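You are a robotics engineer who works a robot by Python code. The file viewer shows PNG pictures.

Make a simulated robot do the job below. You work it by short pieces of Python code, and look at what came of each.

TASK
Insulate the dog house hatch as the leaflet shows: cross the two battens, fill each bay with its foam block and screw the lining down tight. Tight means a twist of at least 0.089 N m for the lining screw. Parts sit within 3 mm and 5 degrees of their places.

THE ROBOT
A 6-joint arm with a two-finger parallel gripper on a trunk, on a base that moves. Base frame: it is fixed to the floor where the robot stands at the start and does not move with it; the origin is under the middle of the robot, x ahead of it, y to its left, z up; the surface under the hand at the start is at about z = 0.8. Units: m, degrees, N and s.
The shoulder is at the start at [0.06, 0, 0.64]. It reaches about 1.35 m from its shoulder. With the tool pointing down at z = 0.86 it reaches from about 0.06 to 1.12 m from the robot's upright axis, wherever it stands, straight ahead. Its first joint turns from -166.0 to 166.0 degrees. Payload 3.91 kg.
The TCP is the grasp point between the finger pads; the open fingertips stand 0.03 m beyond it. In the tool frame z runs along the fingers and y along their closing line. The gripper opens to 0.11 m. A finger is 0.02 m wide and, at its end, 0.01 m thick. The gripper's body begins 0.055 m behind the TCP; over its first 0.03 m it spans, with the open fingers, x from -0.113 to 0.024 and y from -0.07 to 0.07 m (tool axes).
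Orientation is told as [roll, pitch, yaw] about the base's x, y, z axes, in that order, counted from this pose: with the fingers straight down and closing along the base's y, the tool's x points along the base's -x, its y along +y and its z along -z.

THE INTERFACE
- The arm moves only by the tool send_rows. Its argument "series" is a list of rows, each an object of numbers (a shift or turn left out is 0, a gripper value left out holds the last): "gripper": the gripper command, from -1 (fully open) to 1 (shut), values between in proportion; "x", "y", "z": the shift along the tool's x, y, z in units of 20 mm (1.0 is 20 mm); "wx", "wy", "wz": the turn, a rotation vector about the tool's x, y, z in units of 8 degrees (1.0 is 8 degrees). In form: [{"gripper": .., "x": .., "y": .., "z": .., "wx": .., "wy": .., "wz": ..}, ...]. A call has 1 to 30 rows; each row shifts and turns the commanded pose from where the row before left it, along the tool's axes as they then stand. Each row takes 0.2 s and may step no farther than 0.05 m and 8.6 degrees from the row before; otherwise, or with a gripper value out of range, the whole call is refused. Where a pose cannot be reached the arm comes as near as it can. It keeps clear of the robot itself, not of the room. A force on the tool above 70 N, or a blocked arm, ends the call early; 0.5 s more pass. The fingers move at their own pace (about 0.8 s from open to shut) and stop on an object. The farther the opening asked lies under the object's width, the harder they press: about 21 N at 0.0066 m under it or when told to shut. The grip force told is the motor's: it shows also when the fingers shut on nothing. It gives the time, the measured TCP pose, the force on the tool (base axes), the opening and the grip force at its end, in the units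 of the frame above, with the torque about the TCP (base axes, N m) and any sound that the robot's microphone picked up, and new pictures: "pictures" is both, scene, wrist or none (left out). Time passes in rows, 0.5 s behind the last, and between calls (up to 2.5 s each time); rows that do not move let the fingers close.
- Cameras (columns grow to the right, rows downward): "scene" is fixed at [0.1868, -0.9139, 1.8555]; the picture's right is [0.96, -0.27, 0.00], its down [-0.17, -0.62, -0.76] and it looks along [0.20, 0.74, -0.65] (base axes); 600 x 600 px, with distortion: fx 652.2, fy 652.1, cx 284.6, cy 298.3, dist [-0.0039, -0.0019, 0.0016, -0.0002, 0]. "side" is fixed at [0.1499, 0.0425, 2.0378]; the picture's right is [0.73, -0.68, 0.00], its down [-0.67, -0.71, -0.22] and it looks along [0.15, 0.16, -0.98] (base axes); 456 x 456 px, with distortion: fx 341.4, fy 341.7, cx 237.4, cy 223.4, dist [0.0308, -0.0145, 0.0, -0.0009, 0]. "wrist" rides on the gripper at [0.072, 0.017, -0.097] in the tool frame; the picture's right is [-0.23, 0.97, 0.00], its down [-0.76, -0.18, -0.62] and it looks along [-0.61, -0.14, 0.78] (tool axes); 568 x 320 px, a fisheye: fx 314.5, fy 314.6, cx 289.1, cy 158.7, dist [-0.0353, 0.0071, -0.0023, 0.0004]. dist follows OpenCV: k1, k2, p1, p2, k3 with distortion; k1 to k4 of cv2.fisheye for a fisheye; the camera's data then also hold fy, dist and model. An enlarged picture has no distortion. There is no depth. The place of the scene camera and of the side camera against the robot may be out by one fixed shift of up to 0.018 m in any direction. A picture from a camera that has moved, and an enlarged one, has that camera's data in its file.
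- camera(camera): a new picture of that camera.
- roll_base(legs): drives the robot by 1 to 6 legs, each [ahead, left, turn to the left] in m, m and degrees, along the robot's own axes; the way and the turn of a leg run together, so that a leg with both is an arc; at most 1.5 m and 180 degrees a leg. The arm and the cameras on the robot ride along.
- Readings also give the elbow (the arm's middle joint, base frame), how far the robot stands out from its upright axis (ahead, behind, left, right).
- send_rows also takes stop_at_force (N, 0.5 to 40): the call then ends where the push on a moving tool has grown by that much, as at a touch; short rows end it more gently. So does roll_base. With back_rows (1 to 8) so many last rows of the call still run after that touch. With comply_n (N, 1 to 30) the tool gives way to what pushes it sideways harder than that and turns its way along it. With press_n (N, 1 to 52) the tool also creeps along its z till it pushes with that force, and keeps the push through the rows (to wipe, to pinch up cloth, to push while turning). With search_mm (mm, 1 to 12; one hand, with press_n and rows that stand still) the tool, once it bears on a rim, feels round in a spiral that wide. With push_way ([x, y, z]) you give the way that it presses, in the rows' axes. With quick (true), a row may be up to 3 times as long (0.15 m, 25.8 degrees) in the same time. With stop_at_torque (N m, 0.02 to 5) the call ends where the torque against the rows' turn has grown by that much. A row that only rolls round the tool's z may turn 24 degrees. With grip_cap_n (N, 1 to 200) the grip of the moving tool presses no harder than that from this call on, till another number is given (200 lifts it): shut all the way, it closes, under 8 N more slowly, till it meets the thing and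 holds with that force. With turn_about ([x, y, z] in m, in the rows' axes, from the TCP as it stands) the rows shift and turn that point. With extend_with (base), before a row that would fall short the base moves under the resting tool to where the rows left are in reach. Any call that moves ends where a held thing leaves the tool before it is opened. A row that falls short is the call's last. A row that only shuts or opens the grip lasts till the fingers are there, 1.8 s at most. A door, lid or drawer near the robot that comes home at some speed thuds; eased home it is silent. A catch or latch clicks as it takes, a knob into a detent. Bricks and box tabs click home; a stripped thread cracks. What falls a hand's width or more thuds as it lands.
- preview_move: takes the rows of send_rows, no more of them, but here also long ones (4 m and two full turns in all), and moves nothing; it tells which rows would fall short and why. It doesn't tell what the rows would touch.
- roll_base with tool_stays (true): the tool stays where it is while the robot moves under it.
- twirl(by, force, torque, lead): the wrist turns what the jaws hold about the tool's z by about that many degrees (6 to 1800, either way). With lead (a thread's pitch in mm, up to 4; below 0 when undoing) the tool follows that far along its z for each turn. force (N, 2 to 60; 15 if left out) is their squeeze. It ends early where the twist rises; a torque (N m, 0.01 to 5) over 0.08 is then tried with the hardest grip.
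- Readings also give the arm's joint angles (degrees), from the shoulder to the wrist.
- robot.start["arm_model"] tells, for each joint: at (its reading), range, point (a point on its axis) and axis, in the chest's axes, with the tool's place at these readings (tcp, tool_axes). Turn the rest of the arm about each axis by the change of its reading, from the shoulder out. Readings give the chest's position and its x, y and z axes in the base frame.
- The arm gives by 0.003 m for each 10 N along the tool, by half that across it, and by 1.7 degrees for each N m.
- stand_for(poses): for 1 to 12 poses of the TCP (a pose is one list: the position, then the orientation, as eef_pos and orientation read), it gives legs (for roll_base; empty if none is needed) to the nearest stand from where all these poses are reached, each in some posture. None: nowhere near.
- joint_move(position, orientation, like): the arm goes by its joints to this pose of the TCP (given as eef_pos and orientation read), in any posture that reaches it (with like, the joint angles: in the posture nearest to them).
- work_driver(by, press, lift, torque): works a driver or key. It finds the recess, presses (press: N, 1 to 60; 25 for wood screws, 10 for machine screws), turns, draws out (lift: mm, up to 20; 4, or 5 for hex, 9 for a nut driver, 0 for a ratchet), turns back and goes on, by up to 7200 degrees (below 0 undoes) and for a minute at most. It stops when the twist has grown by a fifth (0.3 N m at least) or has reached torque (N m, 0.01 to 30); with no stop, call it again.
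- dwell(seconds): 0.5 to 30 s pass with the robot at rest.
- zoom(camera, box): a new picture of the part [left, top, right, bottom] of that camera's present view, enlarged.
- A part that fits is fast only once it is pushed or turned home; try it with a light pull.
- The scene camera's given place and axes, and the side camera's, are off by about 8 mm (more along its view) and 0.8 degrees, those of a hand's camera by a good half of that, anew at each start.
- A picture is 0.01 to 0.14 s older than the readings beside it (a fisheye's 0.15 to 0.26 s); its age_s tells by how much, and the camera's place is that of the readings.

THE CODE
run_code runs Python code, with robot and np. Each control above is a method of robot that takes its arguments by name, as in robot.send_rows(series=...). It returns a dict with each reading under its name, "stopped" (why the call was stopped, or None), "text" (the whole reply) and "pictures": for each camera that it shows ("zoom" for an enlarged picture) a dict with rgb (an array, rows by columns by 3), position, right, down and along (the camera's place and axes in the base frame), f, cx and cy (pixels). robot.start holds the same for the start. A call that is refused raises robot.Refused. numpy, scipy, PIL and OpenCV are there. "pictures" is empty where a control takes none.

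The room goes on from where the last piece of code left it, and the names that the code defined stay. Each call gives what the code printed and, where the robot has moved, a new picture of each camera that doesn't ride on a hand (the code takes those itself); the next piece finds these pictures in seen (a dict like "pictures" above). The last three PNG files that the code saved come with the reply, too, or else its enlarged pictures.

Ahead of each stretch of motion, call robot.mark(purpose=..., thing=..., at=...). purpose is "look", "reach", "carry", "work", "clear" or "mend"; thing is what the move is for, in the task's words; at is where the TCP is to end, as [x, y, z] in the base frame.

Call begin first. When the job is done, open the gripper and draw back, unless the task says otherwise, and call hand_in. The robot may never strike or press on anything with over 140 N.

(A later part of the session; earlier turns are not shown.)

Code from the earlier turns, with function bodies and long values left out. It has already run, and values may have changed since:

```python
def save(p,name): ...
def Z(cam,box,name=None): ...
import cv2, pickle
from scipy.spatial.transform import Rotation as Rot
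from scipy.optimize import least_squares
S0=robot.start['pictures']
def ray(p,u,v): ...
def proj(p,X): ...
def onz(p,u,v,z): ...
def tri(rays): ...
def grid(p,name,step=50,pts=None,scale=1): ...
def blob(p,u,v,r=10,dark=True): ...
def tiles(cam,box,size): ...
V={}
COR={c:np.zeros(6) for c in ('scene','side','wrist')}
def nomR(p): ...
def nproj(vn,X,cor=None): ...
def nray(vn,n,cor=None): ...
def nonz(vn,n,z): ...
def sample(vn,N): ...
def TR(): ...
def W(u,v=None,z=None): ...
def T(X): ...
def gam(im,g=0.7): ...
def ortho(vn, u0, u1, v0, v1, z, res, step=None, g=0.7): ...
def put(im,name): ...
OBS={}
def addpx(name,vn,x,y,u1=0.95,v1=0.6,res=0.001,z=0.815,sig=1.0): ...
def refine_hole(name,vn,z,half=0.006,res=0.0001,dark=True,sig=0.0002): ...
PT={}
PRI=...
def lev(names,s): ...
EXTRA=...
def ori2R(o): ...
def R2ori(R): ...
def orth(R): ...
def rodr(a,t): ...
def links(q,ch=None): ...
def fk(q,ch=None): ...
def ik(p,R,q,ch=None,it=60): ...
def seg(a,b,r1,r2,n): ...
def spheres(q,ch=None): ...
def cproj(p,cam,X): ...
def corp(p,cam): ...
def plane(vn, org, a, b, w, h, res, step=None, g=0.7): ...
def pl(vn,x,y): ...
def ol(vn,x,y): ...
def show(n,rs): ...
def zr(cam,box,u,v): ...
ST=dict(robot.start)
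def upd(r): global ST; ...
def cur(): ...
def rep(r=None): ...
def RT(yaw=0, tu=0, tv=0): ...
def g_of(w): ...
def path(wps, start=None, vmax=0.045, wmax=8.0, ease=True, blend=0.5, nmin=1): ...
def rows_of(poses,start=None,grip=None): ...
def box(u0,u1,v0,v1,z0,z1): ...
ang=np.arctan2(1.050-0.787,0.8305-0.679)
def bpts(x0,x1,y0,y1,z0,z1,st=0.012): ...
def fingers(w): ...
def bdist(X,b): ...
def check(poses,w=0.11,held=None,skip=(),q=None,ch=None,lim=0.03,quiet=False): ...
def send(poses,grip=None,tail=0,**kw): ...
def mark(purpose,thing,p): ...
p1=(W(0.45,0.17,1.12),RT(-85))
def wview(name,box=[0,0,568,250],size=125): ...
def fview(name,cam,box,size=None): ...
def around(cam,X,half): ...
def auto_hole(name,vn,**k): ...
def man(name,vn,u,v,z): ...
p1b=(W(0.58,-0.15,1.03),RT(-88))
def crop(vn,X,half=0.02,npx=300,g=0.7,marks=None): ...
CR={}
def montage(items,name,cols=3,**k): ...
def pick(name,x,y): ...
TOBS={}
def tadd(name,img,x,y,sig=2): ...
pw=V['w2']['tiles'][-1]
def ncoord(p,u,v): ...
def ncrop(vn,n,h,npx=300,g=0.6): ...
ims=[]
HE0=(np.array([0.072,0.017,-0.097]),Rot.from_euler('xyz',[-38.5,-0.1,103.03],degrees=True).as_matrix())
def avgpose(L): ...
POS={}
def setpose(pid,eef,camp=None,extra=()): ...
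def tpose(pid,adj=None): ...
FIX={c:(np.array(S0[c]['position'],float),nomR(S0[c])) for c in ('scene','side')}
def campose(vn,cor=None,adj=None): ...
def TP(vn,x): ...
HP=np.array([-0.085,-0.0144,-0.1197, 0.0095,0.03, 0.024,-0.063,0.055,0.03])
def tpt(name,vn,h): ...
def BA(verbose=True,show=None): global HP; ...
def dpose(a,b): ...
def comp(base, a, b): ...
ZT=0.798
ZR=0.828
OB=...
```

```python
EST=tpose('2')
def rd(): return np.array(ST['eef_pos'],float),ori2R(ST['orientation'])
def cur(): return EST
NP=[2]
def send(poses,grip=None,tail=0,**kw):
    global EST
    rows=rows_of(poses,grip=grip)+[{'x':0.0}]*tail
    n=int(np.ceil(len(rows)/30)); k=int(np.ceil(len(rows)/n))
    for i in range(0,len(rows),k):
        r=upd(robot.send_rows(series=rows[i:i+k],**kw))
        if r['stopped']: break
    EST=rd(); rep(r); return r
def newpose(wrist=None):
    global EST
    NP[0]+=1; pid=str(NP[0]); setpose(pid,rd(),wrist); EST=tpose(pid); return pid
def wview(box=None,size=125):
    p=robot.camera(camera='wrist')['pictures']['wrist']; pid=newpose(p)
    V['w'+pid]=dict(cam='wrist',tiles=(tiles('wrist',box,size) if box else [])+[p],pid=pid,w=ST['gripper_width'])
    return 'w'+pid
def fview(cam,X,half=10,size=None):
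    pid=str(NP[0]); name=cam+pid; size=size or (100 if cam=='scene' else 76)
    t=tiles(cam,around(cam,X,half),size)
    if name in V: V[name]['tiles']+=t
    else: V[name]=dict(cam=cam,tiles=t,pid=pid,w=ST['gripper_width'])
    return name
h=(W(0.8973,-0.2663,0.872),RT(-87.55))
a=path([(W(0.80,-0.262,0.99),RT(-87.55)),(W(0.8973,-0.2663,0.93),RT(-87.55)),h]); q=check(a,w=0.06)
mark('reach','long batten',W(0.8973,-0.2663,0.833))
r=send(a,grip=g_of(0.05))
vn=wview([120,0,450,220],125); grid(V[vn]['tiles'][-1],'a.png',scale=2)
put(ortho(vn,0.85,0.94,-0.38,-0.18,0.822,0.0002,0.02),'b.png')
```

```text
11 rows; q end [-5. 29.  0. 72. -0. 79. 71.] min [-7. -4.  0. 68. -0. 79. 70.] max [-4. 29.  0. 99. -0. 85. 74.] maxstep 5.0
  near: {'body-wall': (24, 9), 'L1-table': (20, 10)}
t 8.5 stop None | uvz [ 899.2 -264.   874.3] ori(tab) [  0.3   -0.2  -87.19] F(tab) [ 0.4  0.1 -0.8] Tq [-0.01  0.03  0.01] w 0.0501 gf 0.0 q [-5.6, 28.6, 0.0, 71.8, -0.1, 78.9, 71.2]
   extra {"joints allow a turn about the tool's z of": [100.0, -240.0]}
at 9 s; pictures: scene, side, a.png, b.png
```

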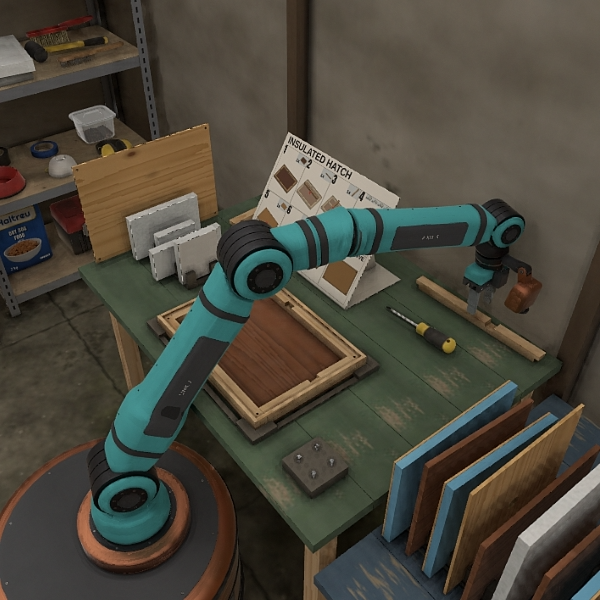

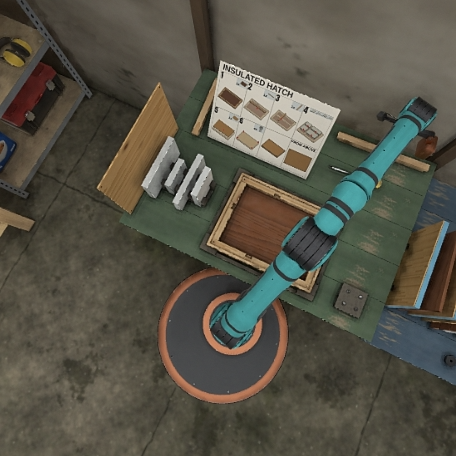

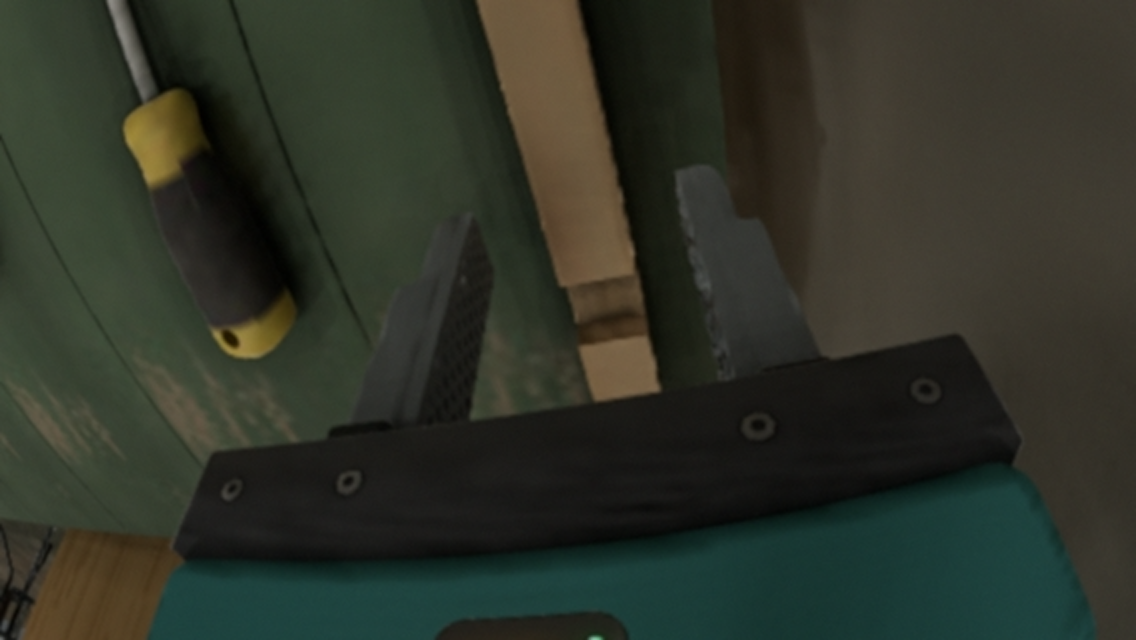

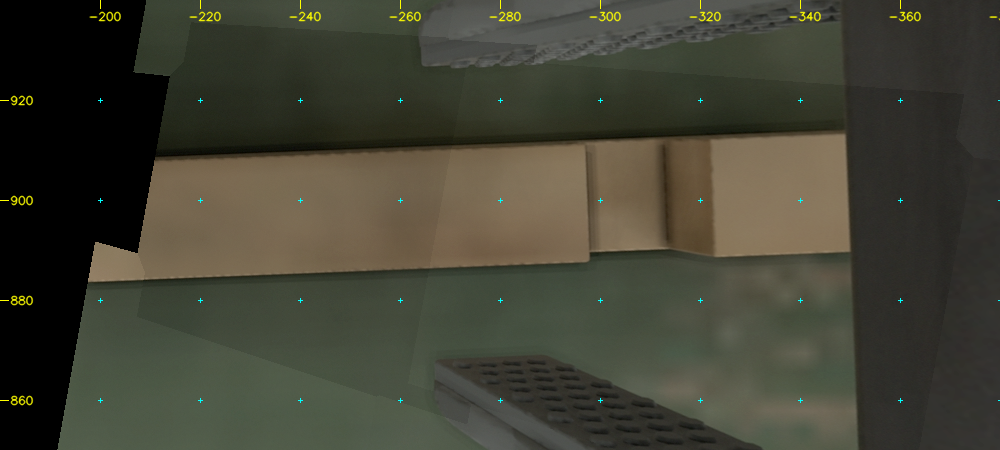

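```python
g=(W(0.8985,-0.266,0.8335),RT(-87.7))
a=path([g],vmax=0.02); check(a,w=0.05)
r=send(a,grip=g_of(0.04))
r=upd(robot.send_rows(series=[{'gripper':1.0}])); rep(r)
vn=wview([150,0,420,220],110); grid(V[vn]['tiles'][-1],'a.png',scale=2)
put(ortho(vn,0.85,0.94,-0.38,-0.18,0.822,0.0002,0.02),'b.png')
sn=fview('scene',[W(0.897,-0.085,0.81),W(0.897,-0.45,0.81)],15)
put(ortho(sn,0.85,0.94,-0.46,-0.06,0.822,0.0004,0.02),'c.png')
```

```text
4 rows; q end [-6. 29.  0. 75. -0. 75. 72.] min [-6. 29.  0. 72. -0. 75. 72.] max [-6. 29.  0. 75. -0. 78. 72.] maxstep 1.0
  near: {'body-wall': (22, 0), 'L1-table': (17, 3), 'fing-table': (5, 3)}
t 10.3 stop None | uvz [ 898.4 -268.1  834.3] ori(tab) [ -0.2    0.2  -87.69] F(tab) [0.8 0.4 0.3] Tq [ 0.03 -0.01  0.01] w 0.0398 gf 0.0 q [-5.3, 29.4, 0.0, 74.9, 0.1, 75.7, 71.4]
   extra {"joints allow a turn about the tool's z of": [100.0, -240.0]}
t 10.9 stop None | uvz [ 899.  -268.1  834.3] ori(tab) [ -0.3    0.2  -87.69] F(tab) [ 0.1 -0.7 -0.7] Tq [ 0.09 -0.01  0.01] w 0.0236 gf 20.7 q [-5.4, 29.5, 0.0, 74.6, 0.1, 75.9, 71.4]
   extra {'mean force': [-0.26, 0.06, -0.01], "joints allow a turn about the tool's z of": [100.0, -240.0]}
at 11 s; pictures: scene, side, a.png, b.png, c.png
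```

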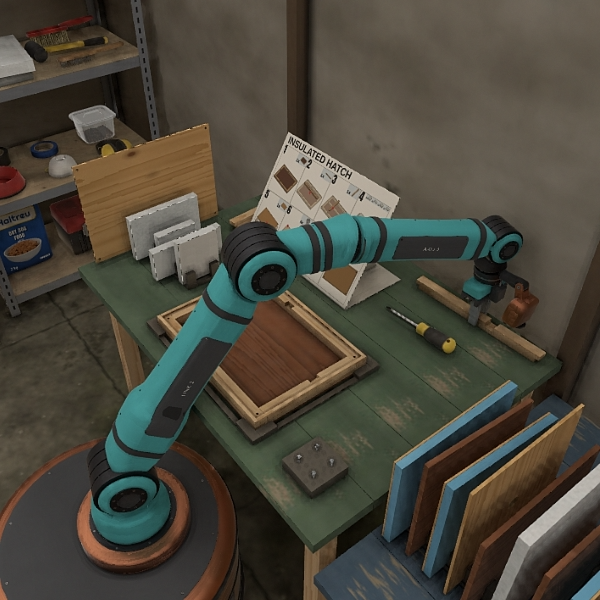

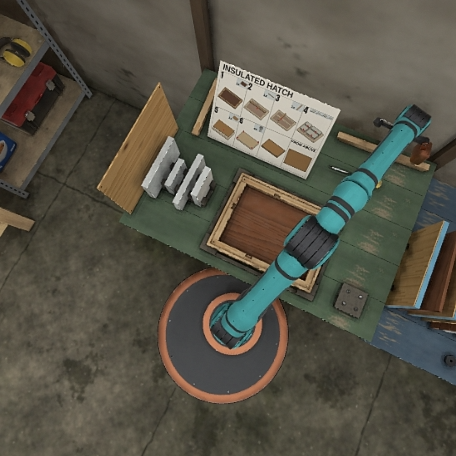

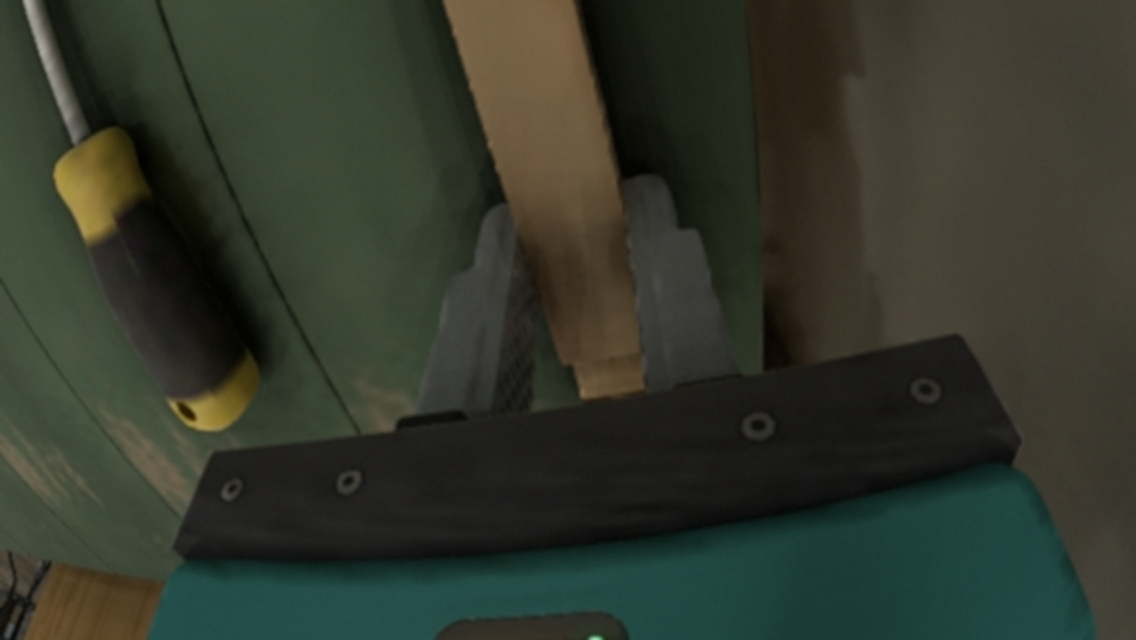

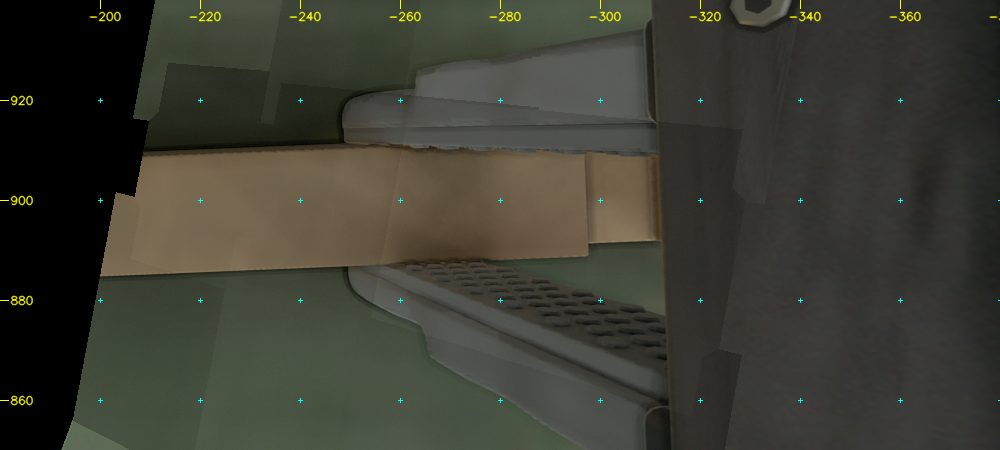

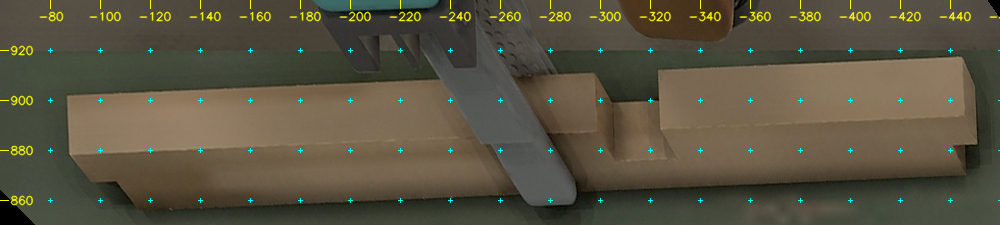

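```python
print(T(cur()[0])*1e3)
heldL=bpts(-0.178,0.182,-0.012,0.012,0.012,0.036)
p0=T(cur()[0])
hov=(W(0.4559,-0.0166,0.8685),RT(90))
a=path([(W(p0[0]-0.004,p0[1],0.90),RT(-87.7)),(W(0.68,-0.27,0.94),RT(-60)),(W(0.52,-0.16,0.94),RT(10)),(W(0.4559,-0.0166,0.92),RT(90)),hov]); check(a,w=0.024,held=heldL)
mark('carry','long batten',W(0.4559,-0.0166,0.840))
r=send(a)
vn=wview([60,0,500,220],125); grid(V[vn]['tiles'][-1],'a.png',scale=2)
for v in (0.155,-0.193):
    sn=fview('scene',W(0.456,v,0.84)); dn=fview('side',W(0.456,v,0.84))
put(np.vstack([np.hstack([ortho(k,0.41,0.50,v-0.05,v+0.05,0.856,0.0002,0.01) for v in (0.15,-0.19)]) for k in (sn,dn)]),'b.png')
```

```text
[ 899.4659 -267.8725  834.3691]
27 rows; q end [-23. -17.   0. 128.  -0.  70. -89.] min [-23. -18.   0.  72.  -0.  70. -89.] max [ -1.  29.   0. 128.  -0.  81.  72.] maxstep 8.0
  near: {'body-wall': (23, 0), 'fing-table': (28, 0), 'held-table': (22, 0), 'L1-table': (18, 0), 'fing-frame': (4, 26), 'held-frame': (-2, 26), 'fing-jig': (28, 26), 'held-jig': (22, 26)}
t 17.0 stop None | uvz [454.1 -14.2 867.8] ori(tab) [-0.1  -0.1  90.11] F(tab) [ 0.   0.3 -0.2] Tq [ 0.01 -0.    0.04] w 0.0236 gf 21.2 q [-22.7, -17.4, 0.0, 127.5, 0.1, 69.7, -89.0]
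   extra {"joints allow a turn about the tool's z of": [260.0, -80.0]}
at 17 s; pictures: scene, side, a.png, b.png
```

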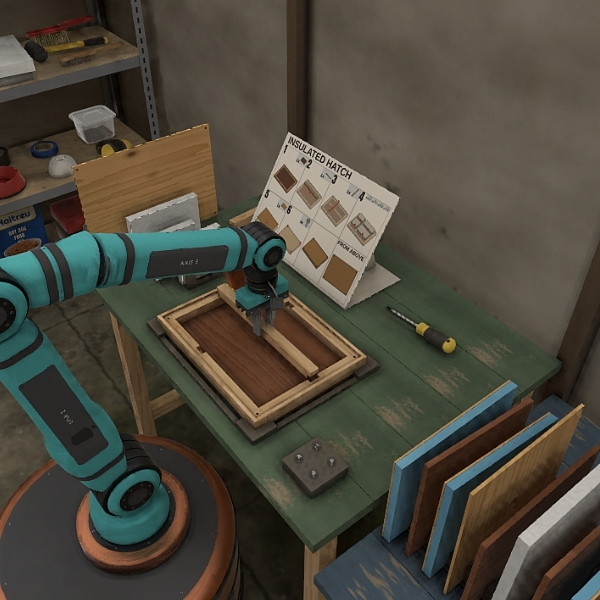

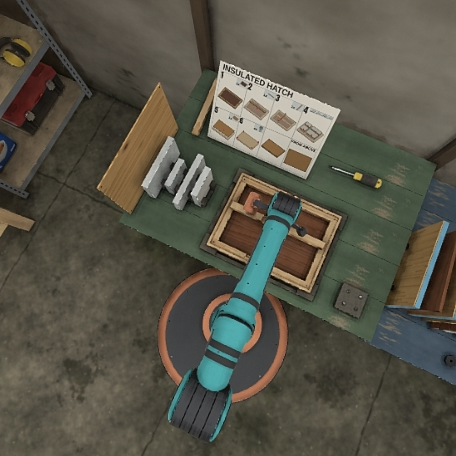

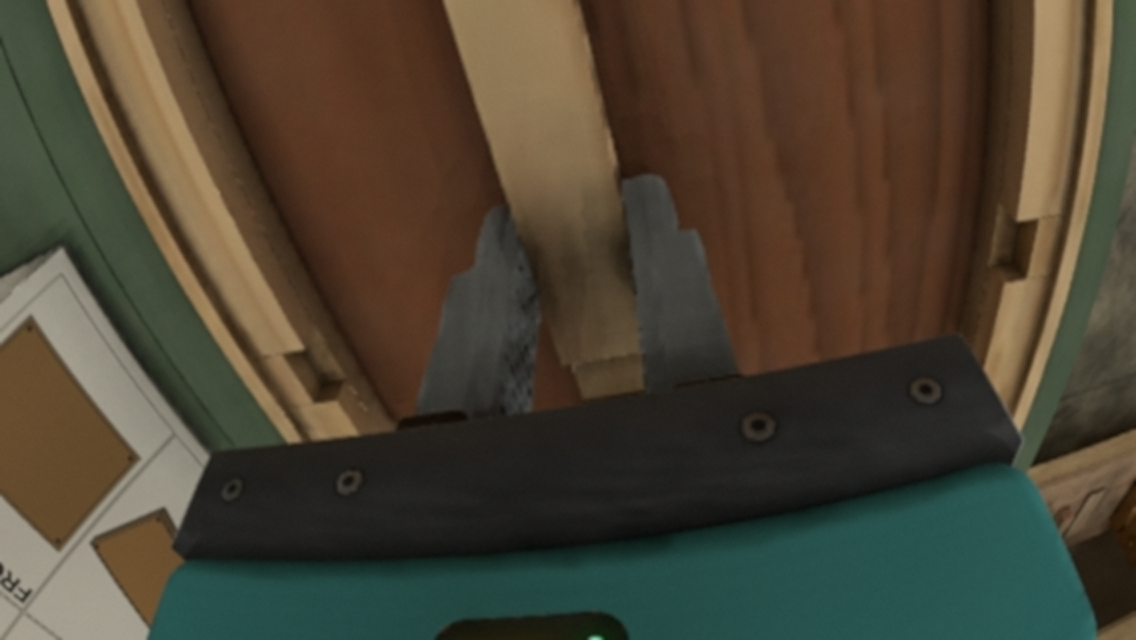

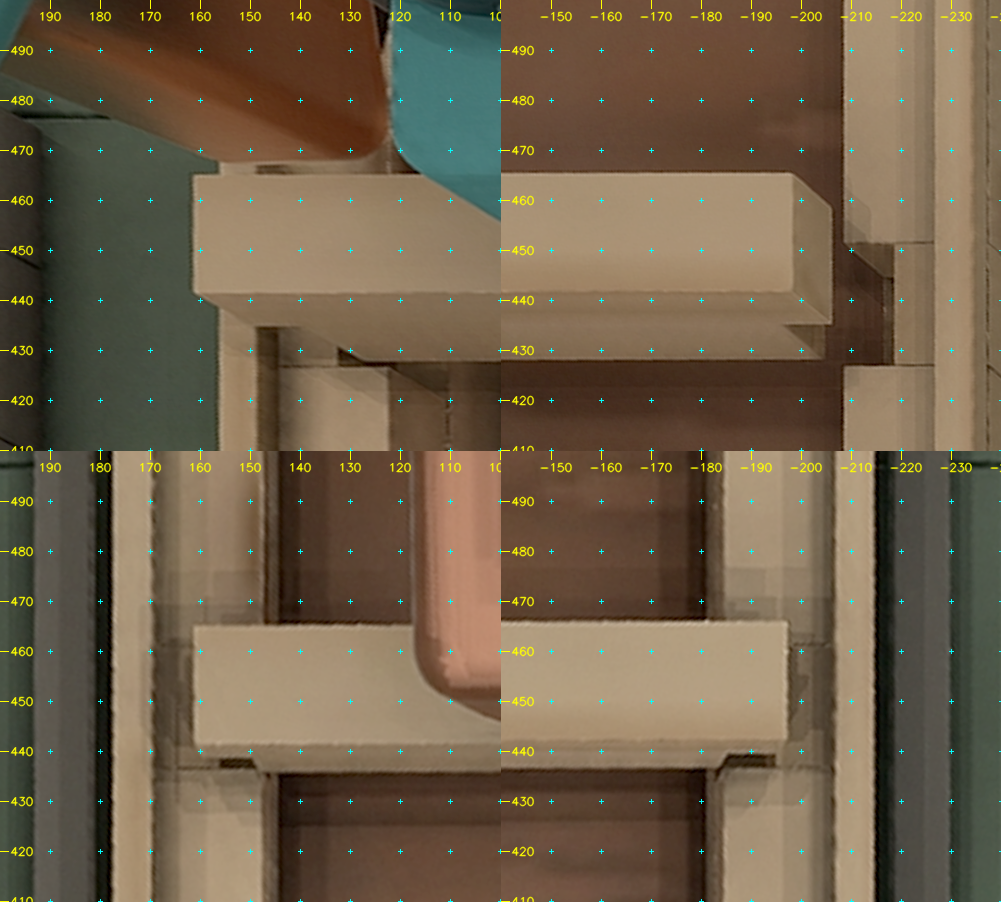

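```python
def edge_meas(vn,A,B,rng=0.0015,pol=0,sm=0.00015):
    C,R=campose(vn); n0,n1=nproj(vn,A),nproj(vn,B); d=(((A+B)/2-C)@R)[2]
    t=(n1-n0); L=np.linalg.norm(t); t/=L; nn=np.array([-t[1],t[0]])
    st=0.00005; s=np.arange(-rng-0.001,rng+0.001,st)
    N=n0+np.linspace(0,L,40)[:,None,None]*t+(s/d)[None,:,None]*nn
    im=sample(vn,N).astype(float)
    if (im.sum(2)==0).mean()>0.02: return None
    from scipy.ndimage import gaussian_filter1d
    g=gaussian_filter1d(im.mean(0),sm/st,axis=0,order=1)/st*1e-3
    m=np.linalg.norm(g,axis=1) if pol==0 else pol*g.sum(1)/1.7
    m=np.where(np.abs(s)<=rng,m,0); i=int(np.argmax(m*(1-0.3*(s/rng)**2)))
    while i+1<len(m) and m[i+1]>m[i]: i+=1
    while i>0 and m[i-1]>m[i]: i-=1
    if abs(s[i])>rng-st*1.5: return None
    a=i;b=i
    while a>0 and m[a-1]>0.6*m[i]: a-=1
    while b<len(m)-1 and m[b+1]>0.6*m[i]: b+=1
    wt=m[a:b+1]-0.6*m[i]; off=(s[a:b+1]*wt).sum()/wt.sum()
    return (n0+n1)/2+off/d*nn,m[i],off,d
def line_res(vn,A,B,n,d):
    n0,n1=nproj(vn,A),nproj(vn,B); t=n1-n0; t/=np.linalg.norm(t); return ((n-n0)@np.array([-t[1],t[0]]))*d
def fit(pose,edges,rngs=(0.002,0.001),sp=(0.004,)*3+(0.03,)*3,seg=0.02,minstr=8,dims=None,sd=0.001,verbose=True):
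    # pose in base frame; edges: fn(dims)->list of (vn,a,b) in object coords
    p0,R0=pose; d0=np.array(dims if dims is not None else [],float); x=np.zeros(6+len(d0))
    def P(x): return p0+TR()@x[:3],TR()@Rot.from_rotvec(x[3:6]).as_matrix()@TR().T@R0
    for rng in rngs:
        p,R=P(x); ob=[]
        for j,(vn,a,b) in enumerate(edges(d0+x[6:])):
            a=np.array(a,float);b=np.array(b,float); k=max(1,int(round(np.linalg.norm(b-a)/seg)))
            for i in range(k):
                m=edge_meas(vn,p+R@(a+(b-a)*i/k),p+R@(a+(b-a)*(i+1)/k),rng)
                if m is not None and m[1]>minstr: ob.append((j,vn,m[0],m[3]))
        def f(x):
            p,R=P(x); E=edges(d0+x[6:])
            return np.r_[[line_res(vn,p+R@np.array(E[j][1]),p+R@np.array(E[j][2]),n,d)/0.00015 for j,vn,n,d in ob],x[:6]/sp,x[6:]/sd]
        s=least_squares(f,x,loss='soft_l1',x_scale=0.001); x=s.x
    r=f(x)[:len(ob)]*0.15; J=np.array([o[0] for o in ob]); sdv=np.sqrt(np.diag(np.linalg.inv(s.jac.T@s.jac)))
    p,R=P(x)
    if verbose:
        print('fit pos',np.round(T(p)*1e3,2),'rot',np.round(Rot.from_matrix(TR().T@R).as_euler('xyz',degrees=True),2),'dims',np.round((d0+x[6:])*1e3,2),'sd',np.round(sdv[:3]*1e3,2),np.round(np.degrees(sdv[3:6]),2))
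        print('  res',[(j,round(float(r[J==j].mean()),2)) if (J==j).any() else (j,None) for j in range(len(edges(d0)))])
    return (p,R),d0+x[6:]
def eo(vn,a,b,rng=0.0012):
    # offset of a horizontal edge in table coords (mm)
    m=edge_meas(vn,W(a),W(b),rng)
    return None if m is None else np.round(T(nonz(vn,m[0],a[2]))*1e3,2)
for vn in ('side0','scene0','w1','w2'):
    out=[]
    for v0,v1,ve in ((0.153,0.160,0.1618),(-0.198,-0.191,-0.1993)):
        if (vn=='w1' and v0<0) or (vn=='w2' and v0>0): continue
        for u in (0.4434,0.4684):
            e=eo(vn,[u,v0,ZR],[u,v1,ZR]); out.append(None if e is None else e[0])
        e=eo(vn,[0.447,ve,ZR],[0.465,ve,ZR]); out.append(None if e is None else e[1])
    print(vn,out)
def longedges(sn,dn):
    def E(d):
        w,l=d[0]/2,d[1]/2; o=[]
        for vn in (sn,dn):
            for s in (1,-1):
                o+=[(vn,[w,s*(l-0.04),0],[w,s*(l-0.003),0]),(vn,[-w,s*(l-0.04),0],[-w,s*(l-0.003),0]),(vn,[-w+0.002,s*l,0],[w-0.002,s*l,0])]
        return o
    return E
bp,bd=fit((W(0.454,-0.018,0.8553),TR()@Rot.from_euler('xyz',[0.2,0,0.17],degrees=True).as_matrix()),longedges(sn,dn),rngs=(0.001,0.0008),dims=[0.0237,0.3585])
```

```text
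side0 [np.float64(443.15), np.float64(468.37), np.float64(161.6), np.float64(443.16), np.float64(468.31), np.float64(-199.39)]
scene0 [np.float64(442.83), np.float64(468.16), np.float64(161.73), np.float64(443.15), np.float64(468.44), np.float64(-199.11)]
w1 [np.float64(443.22), np.float64(468.05), np.float64(161.78)]
w2 [np.float64(443.34), np.float64(468.52), np.float64(-199.36)]
fit pos [453.92 -18.   855.34] rot [0.23 0.05 0.21] dims [ 23.73 358.67] sd [0.08 0.1  0.16] [0.05 0.95 0.03]
  res [(0, -0.01), (1, -0.0), (2, -0.01), (3, 0.03), (4, 0.04), (5, -0.06), (6, 0.04), (7, -0.03), (8, 0.01), (9, 0.0), (10, -0.07), (11, 0.05)]
at 17 s; pictures: none, as the robot has not moved
```

```python
def carry_to(obj,tgt,tool=None):
    p,R=tool or cur(); D=tgt[1]@obj[1].T
    return tgt[0]+D@(p-obj[0]),D@R
def OR(rx=0,ry=0,rz=0): return TR()@Rot.from_euler('xyz',[rx,ry,rz],degrees=True).as_matrix()
bp=(bp[0],OR(0.23,0,0.21))
t1=carry_to(bp,(W(0.4557,-0.0188,0.8425),OR(0,0,0.02)))
r=send(path([t1],vmax=0.008))
def lookL():
    global sn,dn
    newpose()
    for v in (0.145,-0.183):
        sn=fview('scene',W(0.456,v,0.835)); dn=fview('side',W(0.456,v,0.835))
lookL()
bp,_=fit((W(0.4557,-0.0188,0.8425),OR()),longedges(sn,dn),rngs=(0.0015,0.0007),dims=bd,sd=0.0001)
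put(np.vstack([np.hstack([ortho(k,0.41,0.50,v-0.05,v+0.05,0.8425,0.0002,0.01) for v in (0.15,-0.19)]) for k in (sn,dn)]),'b.png')
```

```text
t 18.0 stop None | uvz [455.1 -14.8 855.4] ori(tab) [-0.3   0.2  89.61] F(tab) [ 0.4  2.  -1.5] Tq [ 0.01 -0.    0.04] w 0.0236 gf 21.3 q [-22.7, -16.9, 0.0, 128.6, -0.2, 67.9, -88.4]
   extra {"joints allow a turn about the tool's z of": [260.0, -80.0]}
fit pos [455.59 -19.27 842.85] rot [-0.08 -0.17 -0.34] dims [ 23.74 358.65] sd [0.08 0.1  0.15] [0.05 0.61 0.02]
  res [(0, -0.02), (1, 0.02), (2, -0.01), (3, -0.03), (4, 0.01), (5, 0.0), (6, 0.03), (7, -0.03), (8, 0.05), (9, 0.02), (10, -0.01), (11, -0.05)]
at 18 s; pictures: scene, side, b.png
```

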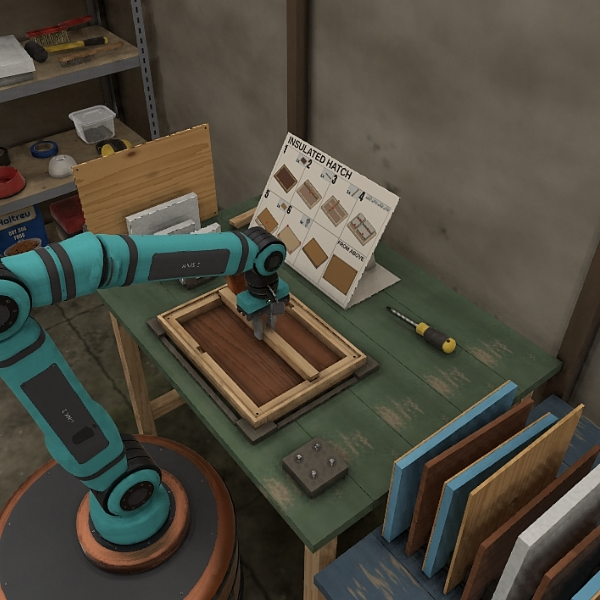

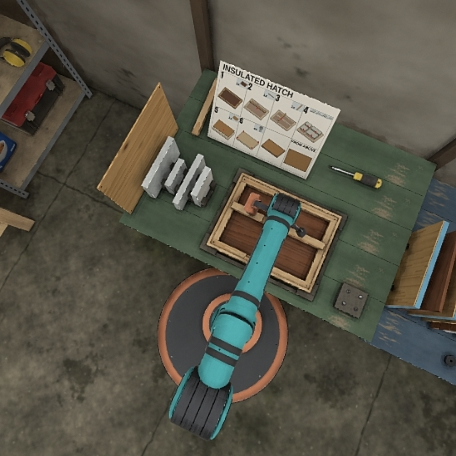

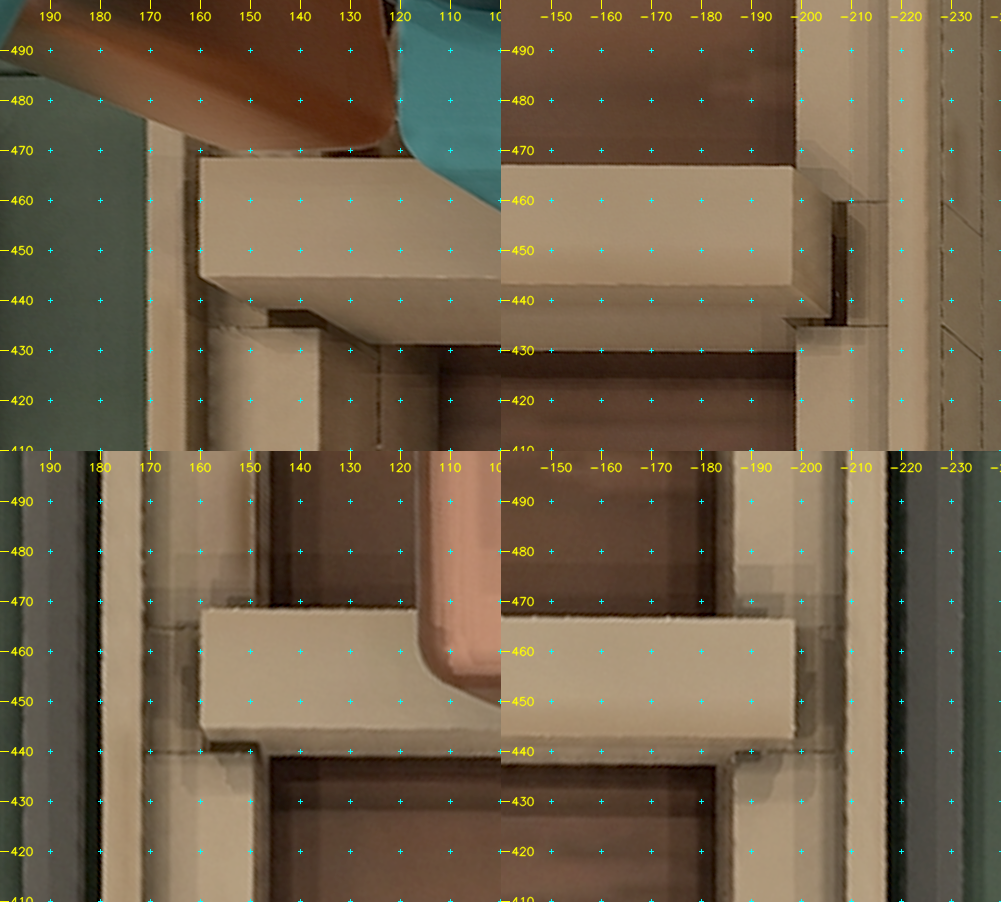

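```python
bp=(bp[0],OR(-0.08,0,-0.34))
t1=carry_to(bp,(W(0.4557,-0.0187,0.8415),OR(-0.08,0,-0.04)))
r=send([t1],tail=2)
lookL()
bp,_=fit((W(0.4557,-0.0188,0.8415),OR()),longedges(sn,dn),rngs=(0.0015,0.0007),dims=bd,sd=0.0001)
```

```text
t 18.8 stop None | uvz [456.4 -15.2 853.8] ori(tab) [-0.5   0.3  90.01] F(tab) [-0.1 -0.3 -0.8] Tq [-0.03  0.01 -0.02] w 0.0236 gf 21.3 q [-22.7, -16.8, 0.0, 128.7, -0.2, 67.7, -88.9]
   extra {'mean force': [0.0, 0.24, -0.48], "joints allow a turn about the tool's z of": [260.0, -80.0]}
fit pos [456.01 -18.76 840.72] rot [-0.07 -0.18  0.21] dims [ 23.74 358.68] sd [0.1  0.13 0.21] [0.07 0.66 0.03]
  res [(0, -0.1), (1, -0.05), (2, -0.21), (3, 0.06), (4, 0.08), (5, -0.14), (6, 0.09), (7, 0.05), (8, 0.06), (9, -0.08), (10, -0.05), (11, 0.16)]
at 19 s; pictures: scene, side, 241_zoom.png, 242_zoom.png, 243_zoom.png
```

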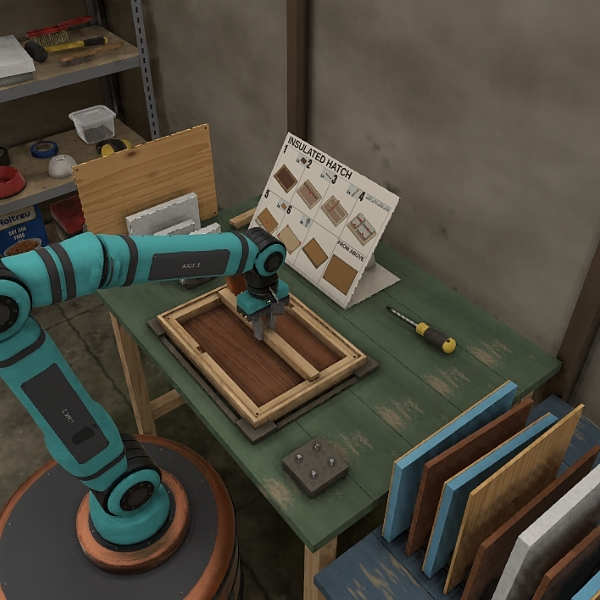

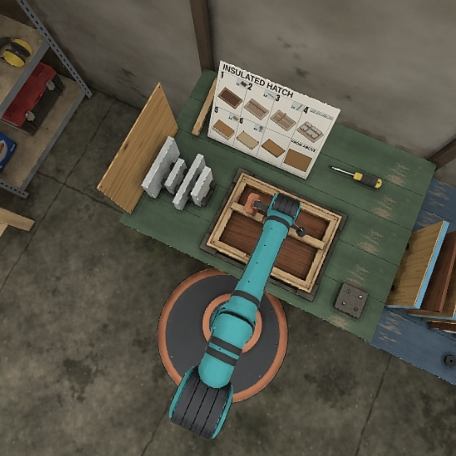

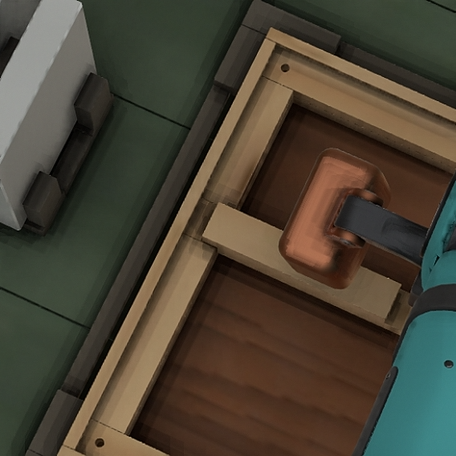

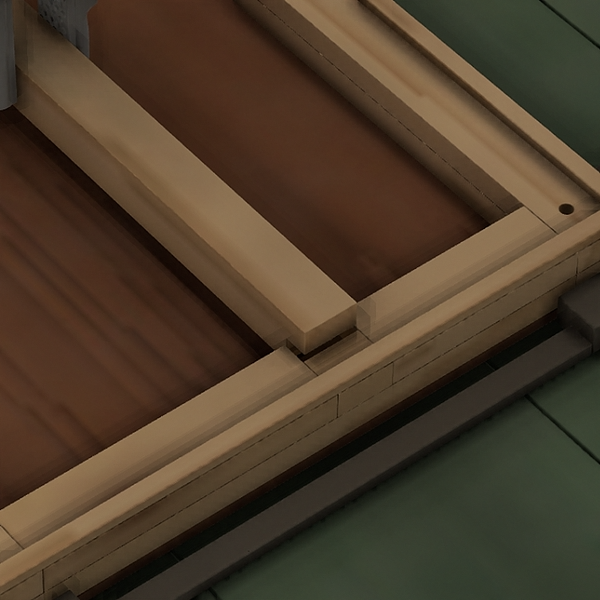

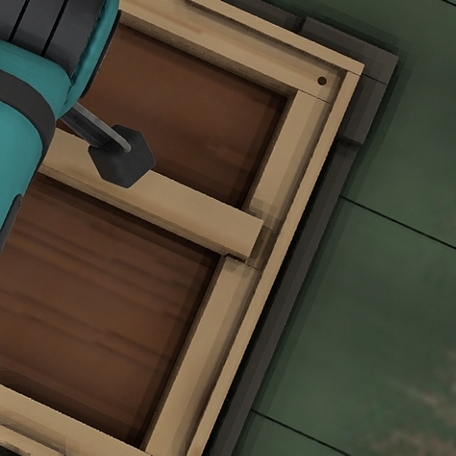

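```python
def shift(du=0,dv=0,dz=0,ru=0,rv=0,rz=0,base=None):
    p,R=base or cur(); return p+TR()@np.array([du,dv,dz]),TR()@Rot.from_rotvec(np.radians([ru,rv,rz])).as_matrix()@TR().T@R
a=[shift(-0.0004,0,-0.001,rz=-0.05)]+[shift(-0.0004,0,-z,rz=-0.05) for z in (0.003,0.005,0.008,0.011,0.013,0.0145)]
r=send(a,stop_at_force=5)
lookL()
zt=0.8407+T(cur()[0])[2]-0.8538
bp,_=fit((W(0.4557,-0.0188,zt),OR()),longedges(sn,dn),rngs=(0.0015,0.0007),dims=bd,sd=0.0001)
put(np.vstack([np.hstack([ortho(k,0.41,0.50,v-0.05,v+0.05,zt,0.0002,0.01) for v in (0.15,-0.19)]) for k in (sn,dn)]),'b.png')
```

```text
t 20.4 stop None | uvz [457.  -16.1 839.7] ori(tab) [ 0.1   0.3  90.01] F(tab) [-0.5  0.6  1.4] Tq [ 0.03 -0.02  0.05] w 0.0236 gf 21.5 q [-22.7, -16.2, 0.0, 129.7, -0.3, 66.5, -88.8]
   extra {"joints allow a turn about the tool's z of": [260.0, -80.0]}
fit pos [455.88 -19.24 827.64] rot [-0.01  0.19  0.05] dims [ 23.73 358.68] sd [0.1  0.13 0.21] [0.07 0.65 0.03]
  res [(0, -0.06), (1, -0.03), (2, -0.07), (3, -0.11), (4, -0.09), (5, 0.26), (6, 0.05), (7, 0.04), (8, 0.03), (9, 0.09), (10, 0.08), (11, -0.12)]
at 20 s; pictures: scene, side, b.png
```

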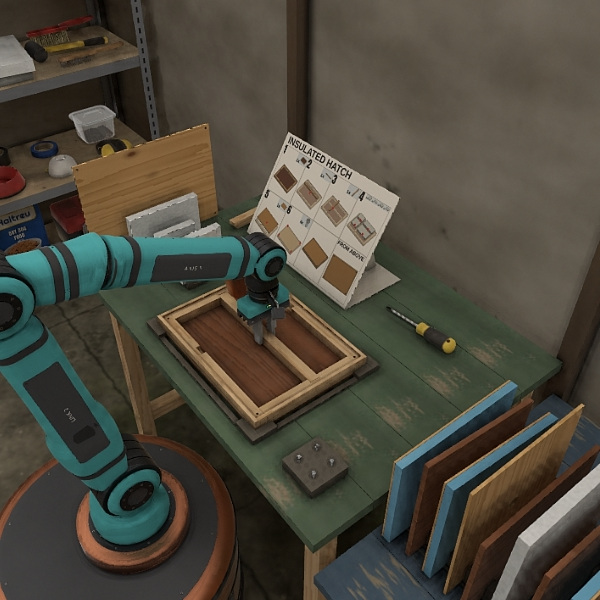

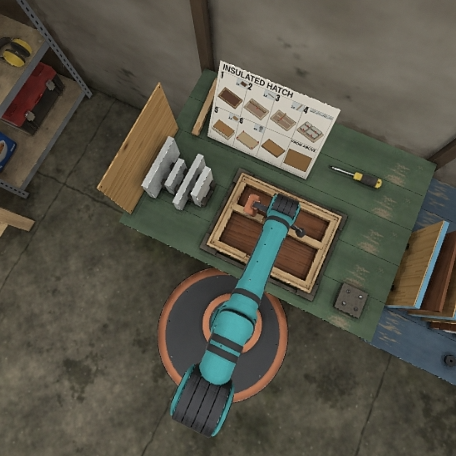

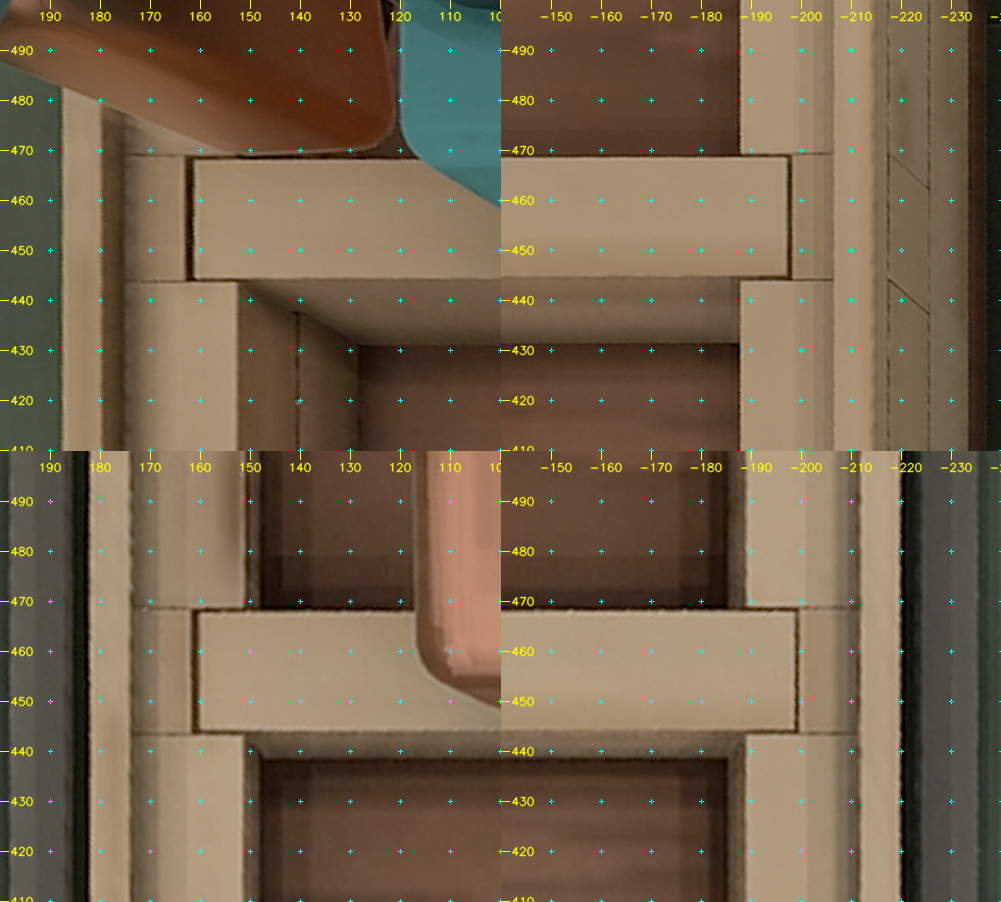

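```python
put(np.hstack([ortho(vn,0.63,0.94,0.35,0.49,0.822,0.0004,0.02) for vn in ('side0','w0')]),'c.png')
def shortedges0(d):
    w,l=d[0]/2,d[1]/2
    return [('side0',[-l+.003,w,0],[l-.003,w,0]),('side0',[-l+.003,-w,0],[0.02,-w,0]),('side0',[-l,-w+.002,0],[-l,w-.002,0]),('side0',[l,0.008,0],[l,w-.001,0]),
            ('w0',[-l+.003,w,0],[0.08,w,0]),('w0',[-l+.003,-w,0],[0.08,-w,0]),('w0',[-l,-w+.002,0],[-l,w-.002,0]),
            ('scene0',[-l+.003,w,0],[-0.04,w,0]),('scene0',[-l+.003,-w,0],[-0.07,-w,0]),('scene0',[-l,-w+.002,0],[-l,w-.002,0])]
sp_,sd_=fit((W(0.784,0.4285,0.822),OR(0,0,4.3)),shortedges0,rngs=(0.003,0.001),dims=[0.0237,0.2587],sp=(0.004,0.004,0.001,0.002,0.002,0.03),minstr=5)
for vn in ('side0','scene0','w1'):
    out=[]
    for u0,u1,ue in ((0.558,0.564,0.5662),(0.307,0.314,0.3052)):
        for v in (0.0135,0.0385):
            e=eo(vn,[u0,v,ZR],[u1,v,ZR]); out.append(None if e is None else float(e[1]))
        e=eo(vn,[ue,0.016,ZR],[ue,0.036,ZR]); out.append(None if e is None else float(e[0]))
    print(vn,out)
gs=(W(0.797,0.456,0.8335),RT(184.3))
a=path([shift(dz=0.06),(W(0.55,0.20,1.06),RT(130)),(W(0.70,0.40,1.16),RT(175)),(W(0.797,0.458,1.14),RT(184.3)),(W(0.797,0.458,1.02),RT(184.3))],blend=[0.6,0.5,0.5,0.5]); q=check(a,w=0.085,lim=0.04)
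b=path([gs],start=a[-1]); check(b,w=0.085,q=q,lim=0.04)
```

```text
fit pos [783.16 428.57 821.02] rot [-0.01  0.24  4.6 ] dims [ 23.89 259.36] sd [0.13 0.03 0.11] [0.12 0.07 0.03]
  res [(0, 0.11), (1, 0.05), (2, 0.14), (3, 0.01), (4, -0.07), (5, -0.01), (6, -0.14), (7, -0.13), (8, -0.13), (9, -0.03)]
side0 [13.77, 38.79, 566.31, 13.6, 38.58, 305.24]
scene0 [13.47, 38.72, 566.19, 13.54, 38.86, 305.15]
w1 [14.03, 39.1, 566.93, 14.13, 39.21, 305.41]
20 rows; q end [ -55.   31.    0.   53.   -0.   96. -151.] min [ -55.  -17.    0.   37.   -0.   69. -151.] max [-23.  35.   0. 128.  -0. 110. -89.] maxstep 9.0
  near: {'fing-table': (34, 0), 'fing-frame': (-3, 0), 'fing-jig': (21, 0), 'L1-table': (14, 16), 'fing-leaflet': (24, 19), 'orange-lining': (20, 18), 'body-leaflet': (19, 19)}
6 rows; q end [ -54.   31.    0.   73.   -0.   76. -151.] min [ -55.   30.    0.   56.   -0.   76. -151.] max [ -54.   31.    0.   73.   -0.   93. -151.] maxstep 5.0
  near: {'body-leaflet': (11, 3), 'orange-lining': (20, 2), 'fing-leaflet': (22, 1), 'L1-table': (29, 5), 'L5-leaflet': (33, 5), 'orange-leaflet': (36, 5), 'fing-table': (5, 5), 'fing-leafbase': (29, 5), 'L3-leaflet': (32, 5)}
at 20 s; pictures: c.png
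```

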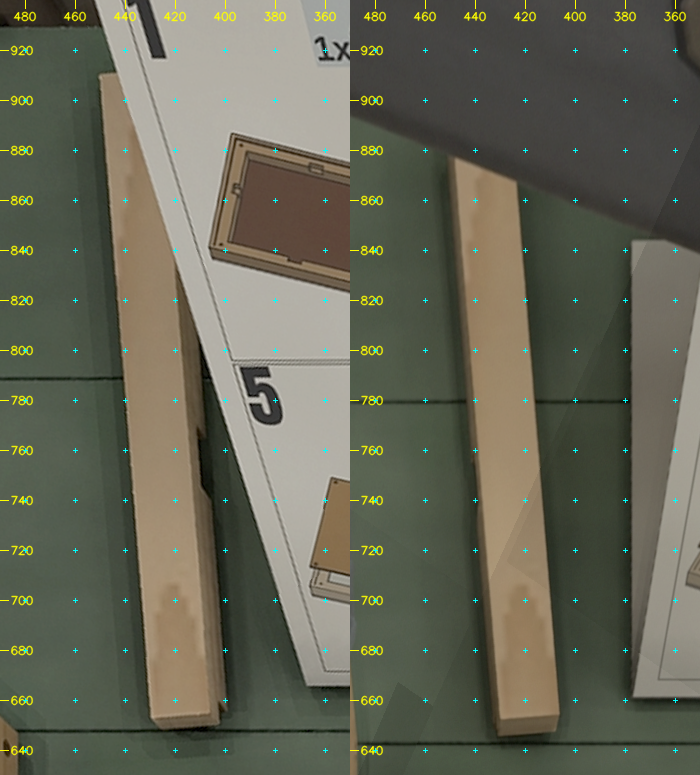

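```python
hv=(W(0.7935,0.456,0.93),RT(184.6))
a=path([shift(dz=0.06),(W(0.55,0.19,1.04),RT(130)),(W(0.715,0.37,1.10),RT(175)),(W(0.765,0.46,1.095),RT(184.6)),(W(0.7935,0.46,1.03),RT(184.6)),hv],blend=[0.6,0.5,0.5,0.5,0.5],vmax=0.04); q=check(a,w=0.085,lim=0.04)
```

```text
23 rows; q end [ -55.   29.    0.   65.   -0.   85. -152.] min [ -55.  -17.    0.   49.   -0.   69. -152.] max [-23.  31.   0. 128.  -0. 101. -89.] maxstep 6.0
  near: {'fing-table': (31, 0), 'fing-frame': (-6, 0), 'fing-jig': (18, 0), 'orange-lining': (9, 18), 'L1-table': (30, 18), 'fing-leaflet': (21, 22), 'body-leaflet': (11, 22)}
at 20 s; pictures: none, as the robot has not moved
```

```python
def drawbox(im,inf,vn,pose,b,col=(255,0,0)):
    p,R=pose; c=np.array([[x,y,z] for x in b[:2] for y in b[2:4] for z in b[4:]])@R.T+p
    q=((nproj(vn,c)-inf[0])/inf[1]*16).astype(int)
    for i in range(8):
        for j in (1,2,4):
            if i&j==0: cv2.line(im,tuple(map(int,q[i])),tuple(map(int,q[i|j])),col,1,cv2.LINE_AA,4)
HB=[(-0.024,0.024,-0.07,0.07,-0.105,-0.055),(-0.122,-0.08,-0.04,0.04,-0.115,-0.048),(0.06,0.105,-0.005,0.04,-0.14,-0.088)]
ims=[]
for vn in ('scene0','scene2','side0','side2'):
    im,inf=crop(vn,TP(vn,[-0.01,0,-0.07]),half=0.14,npx=560)
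    for b in HB: drawbox(im,inf,vn,tpose(V[vn]['pid']),b)
    ims.append(im)
put(np.vstack([np.hstack(ims[:2]),np.hstack(ims[2:])]),'a.png')
```

```text
at 20 s; pictures: a.png
```

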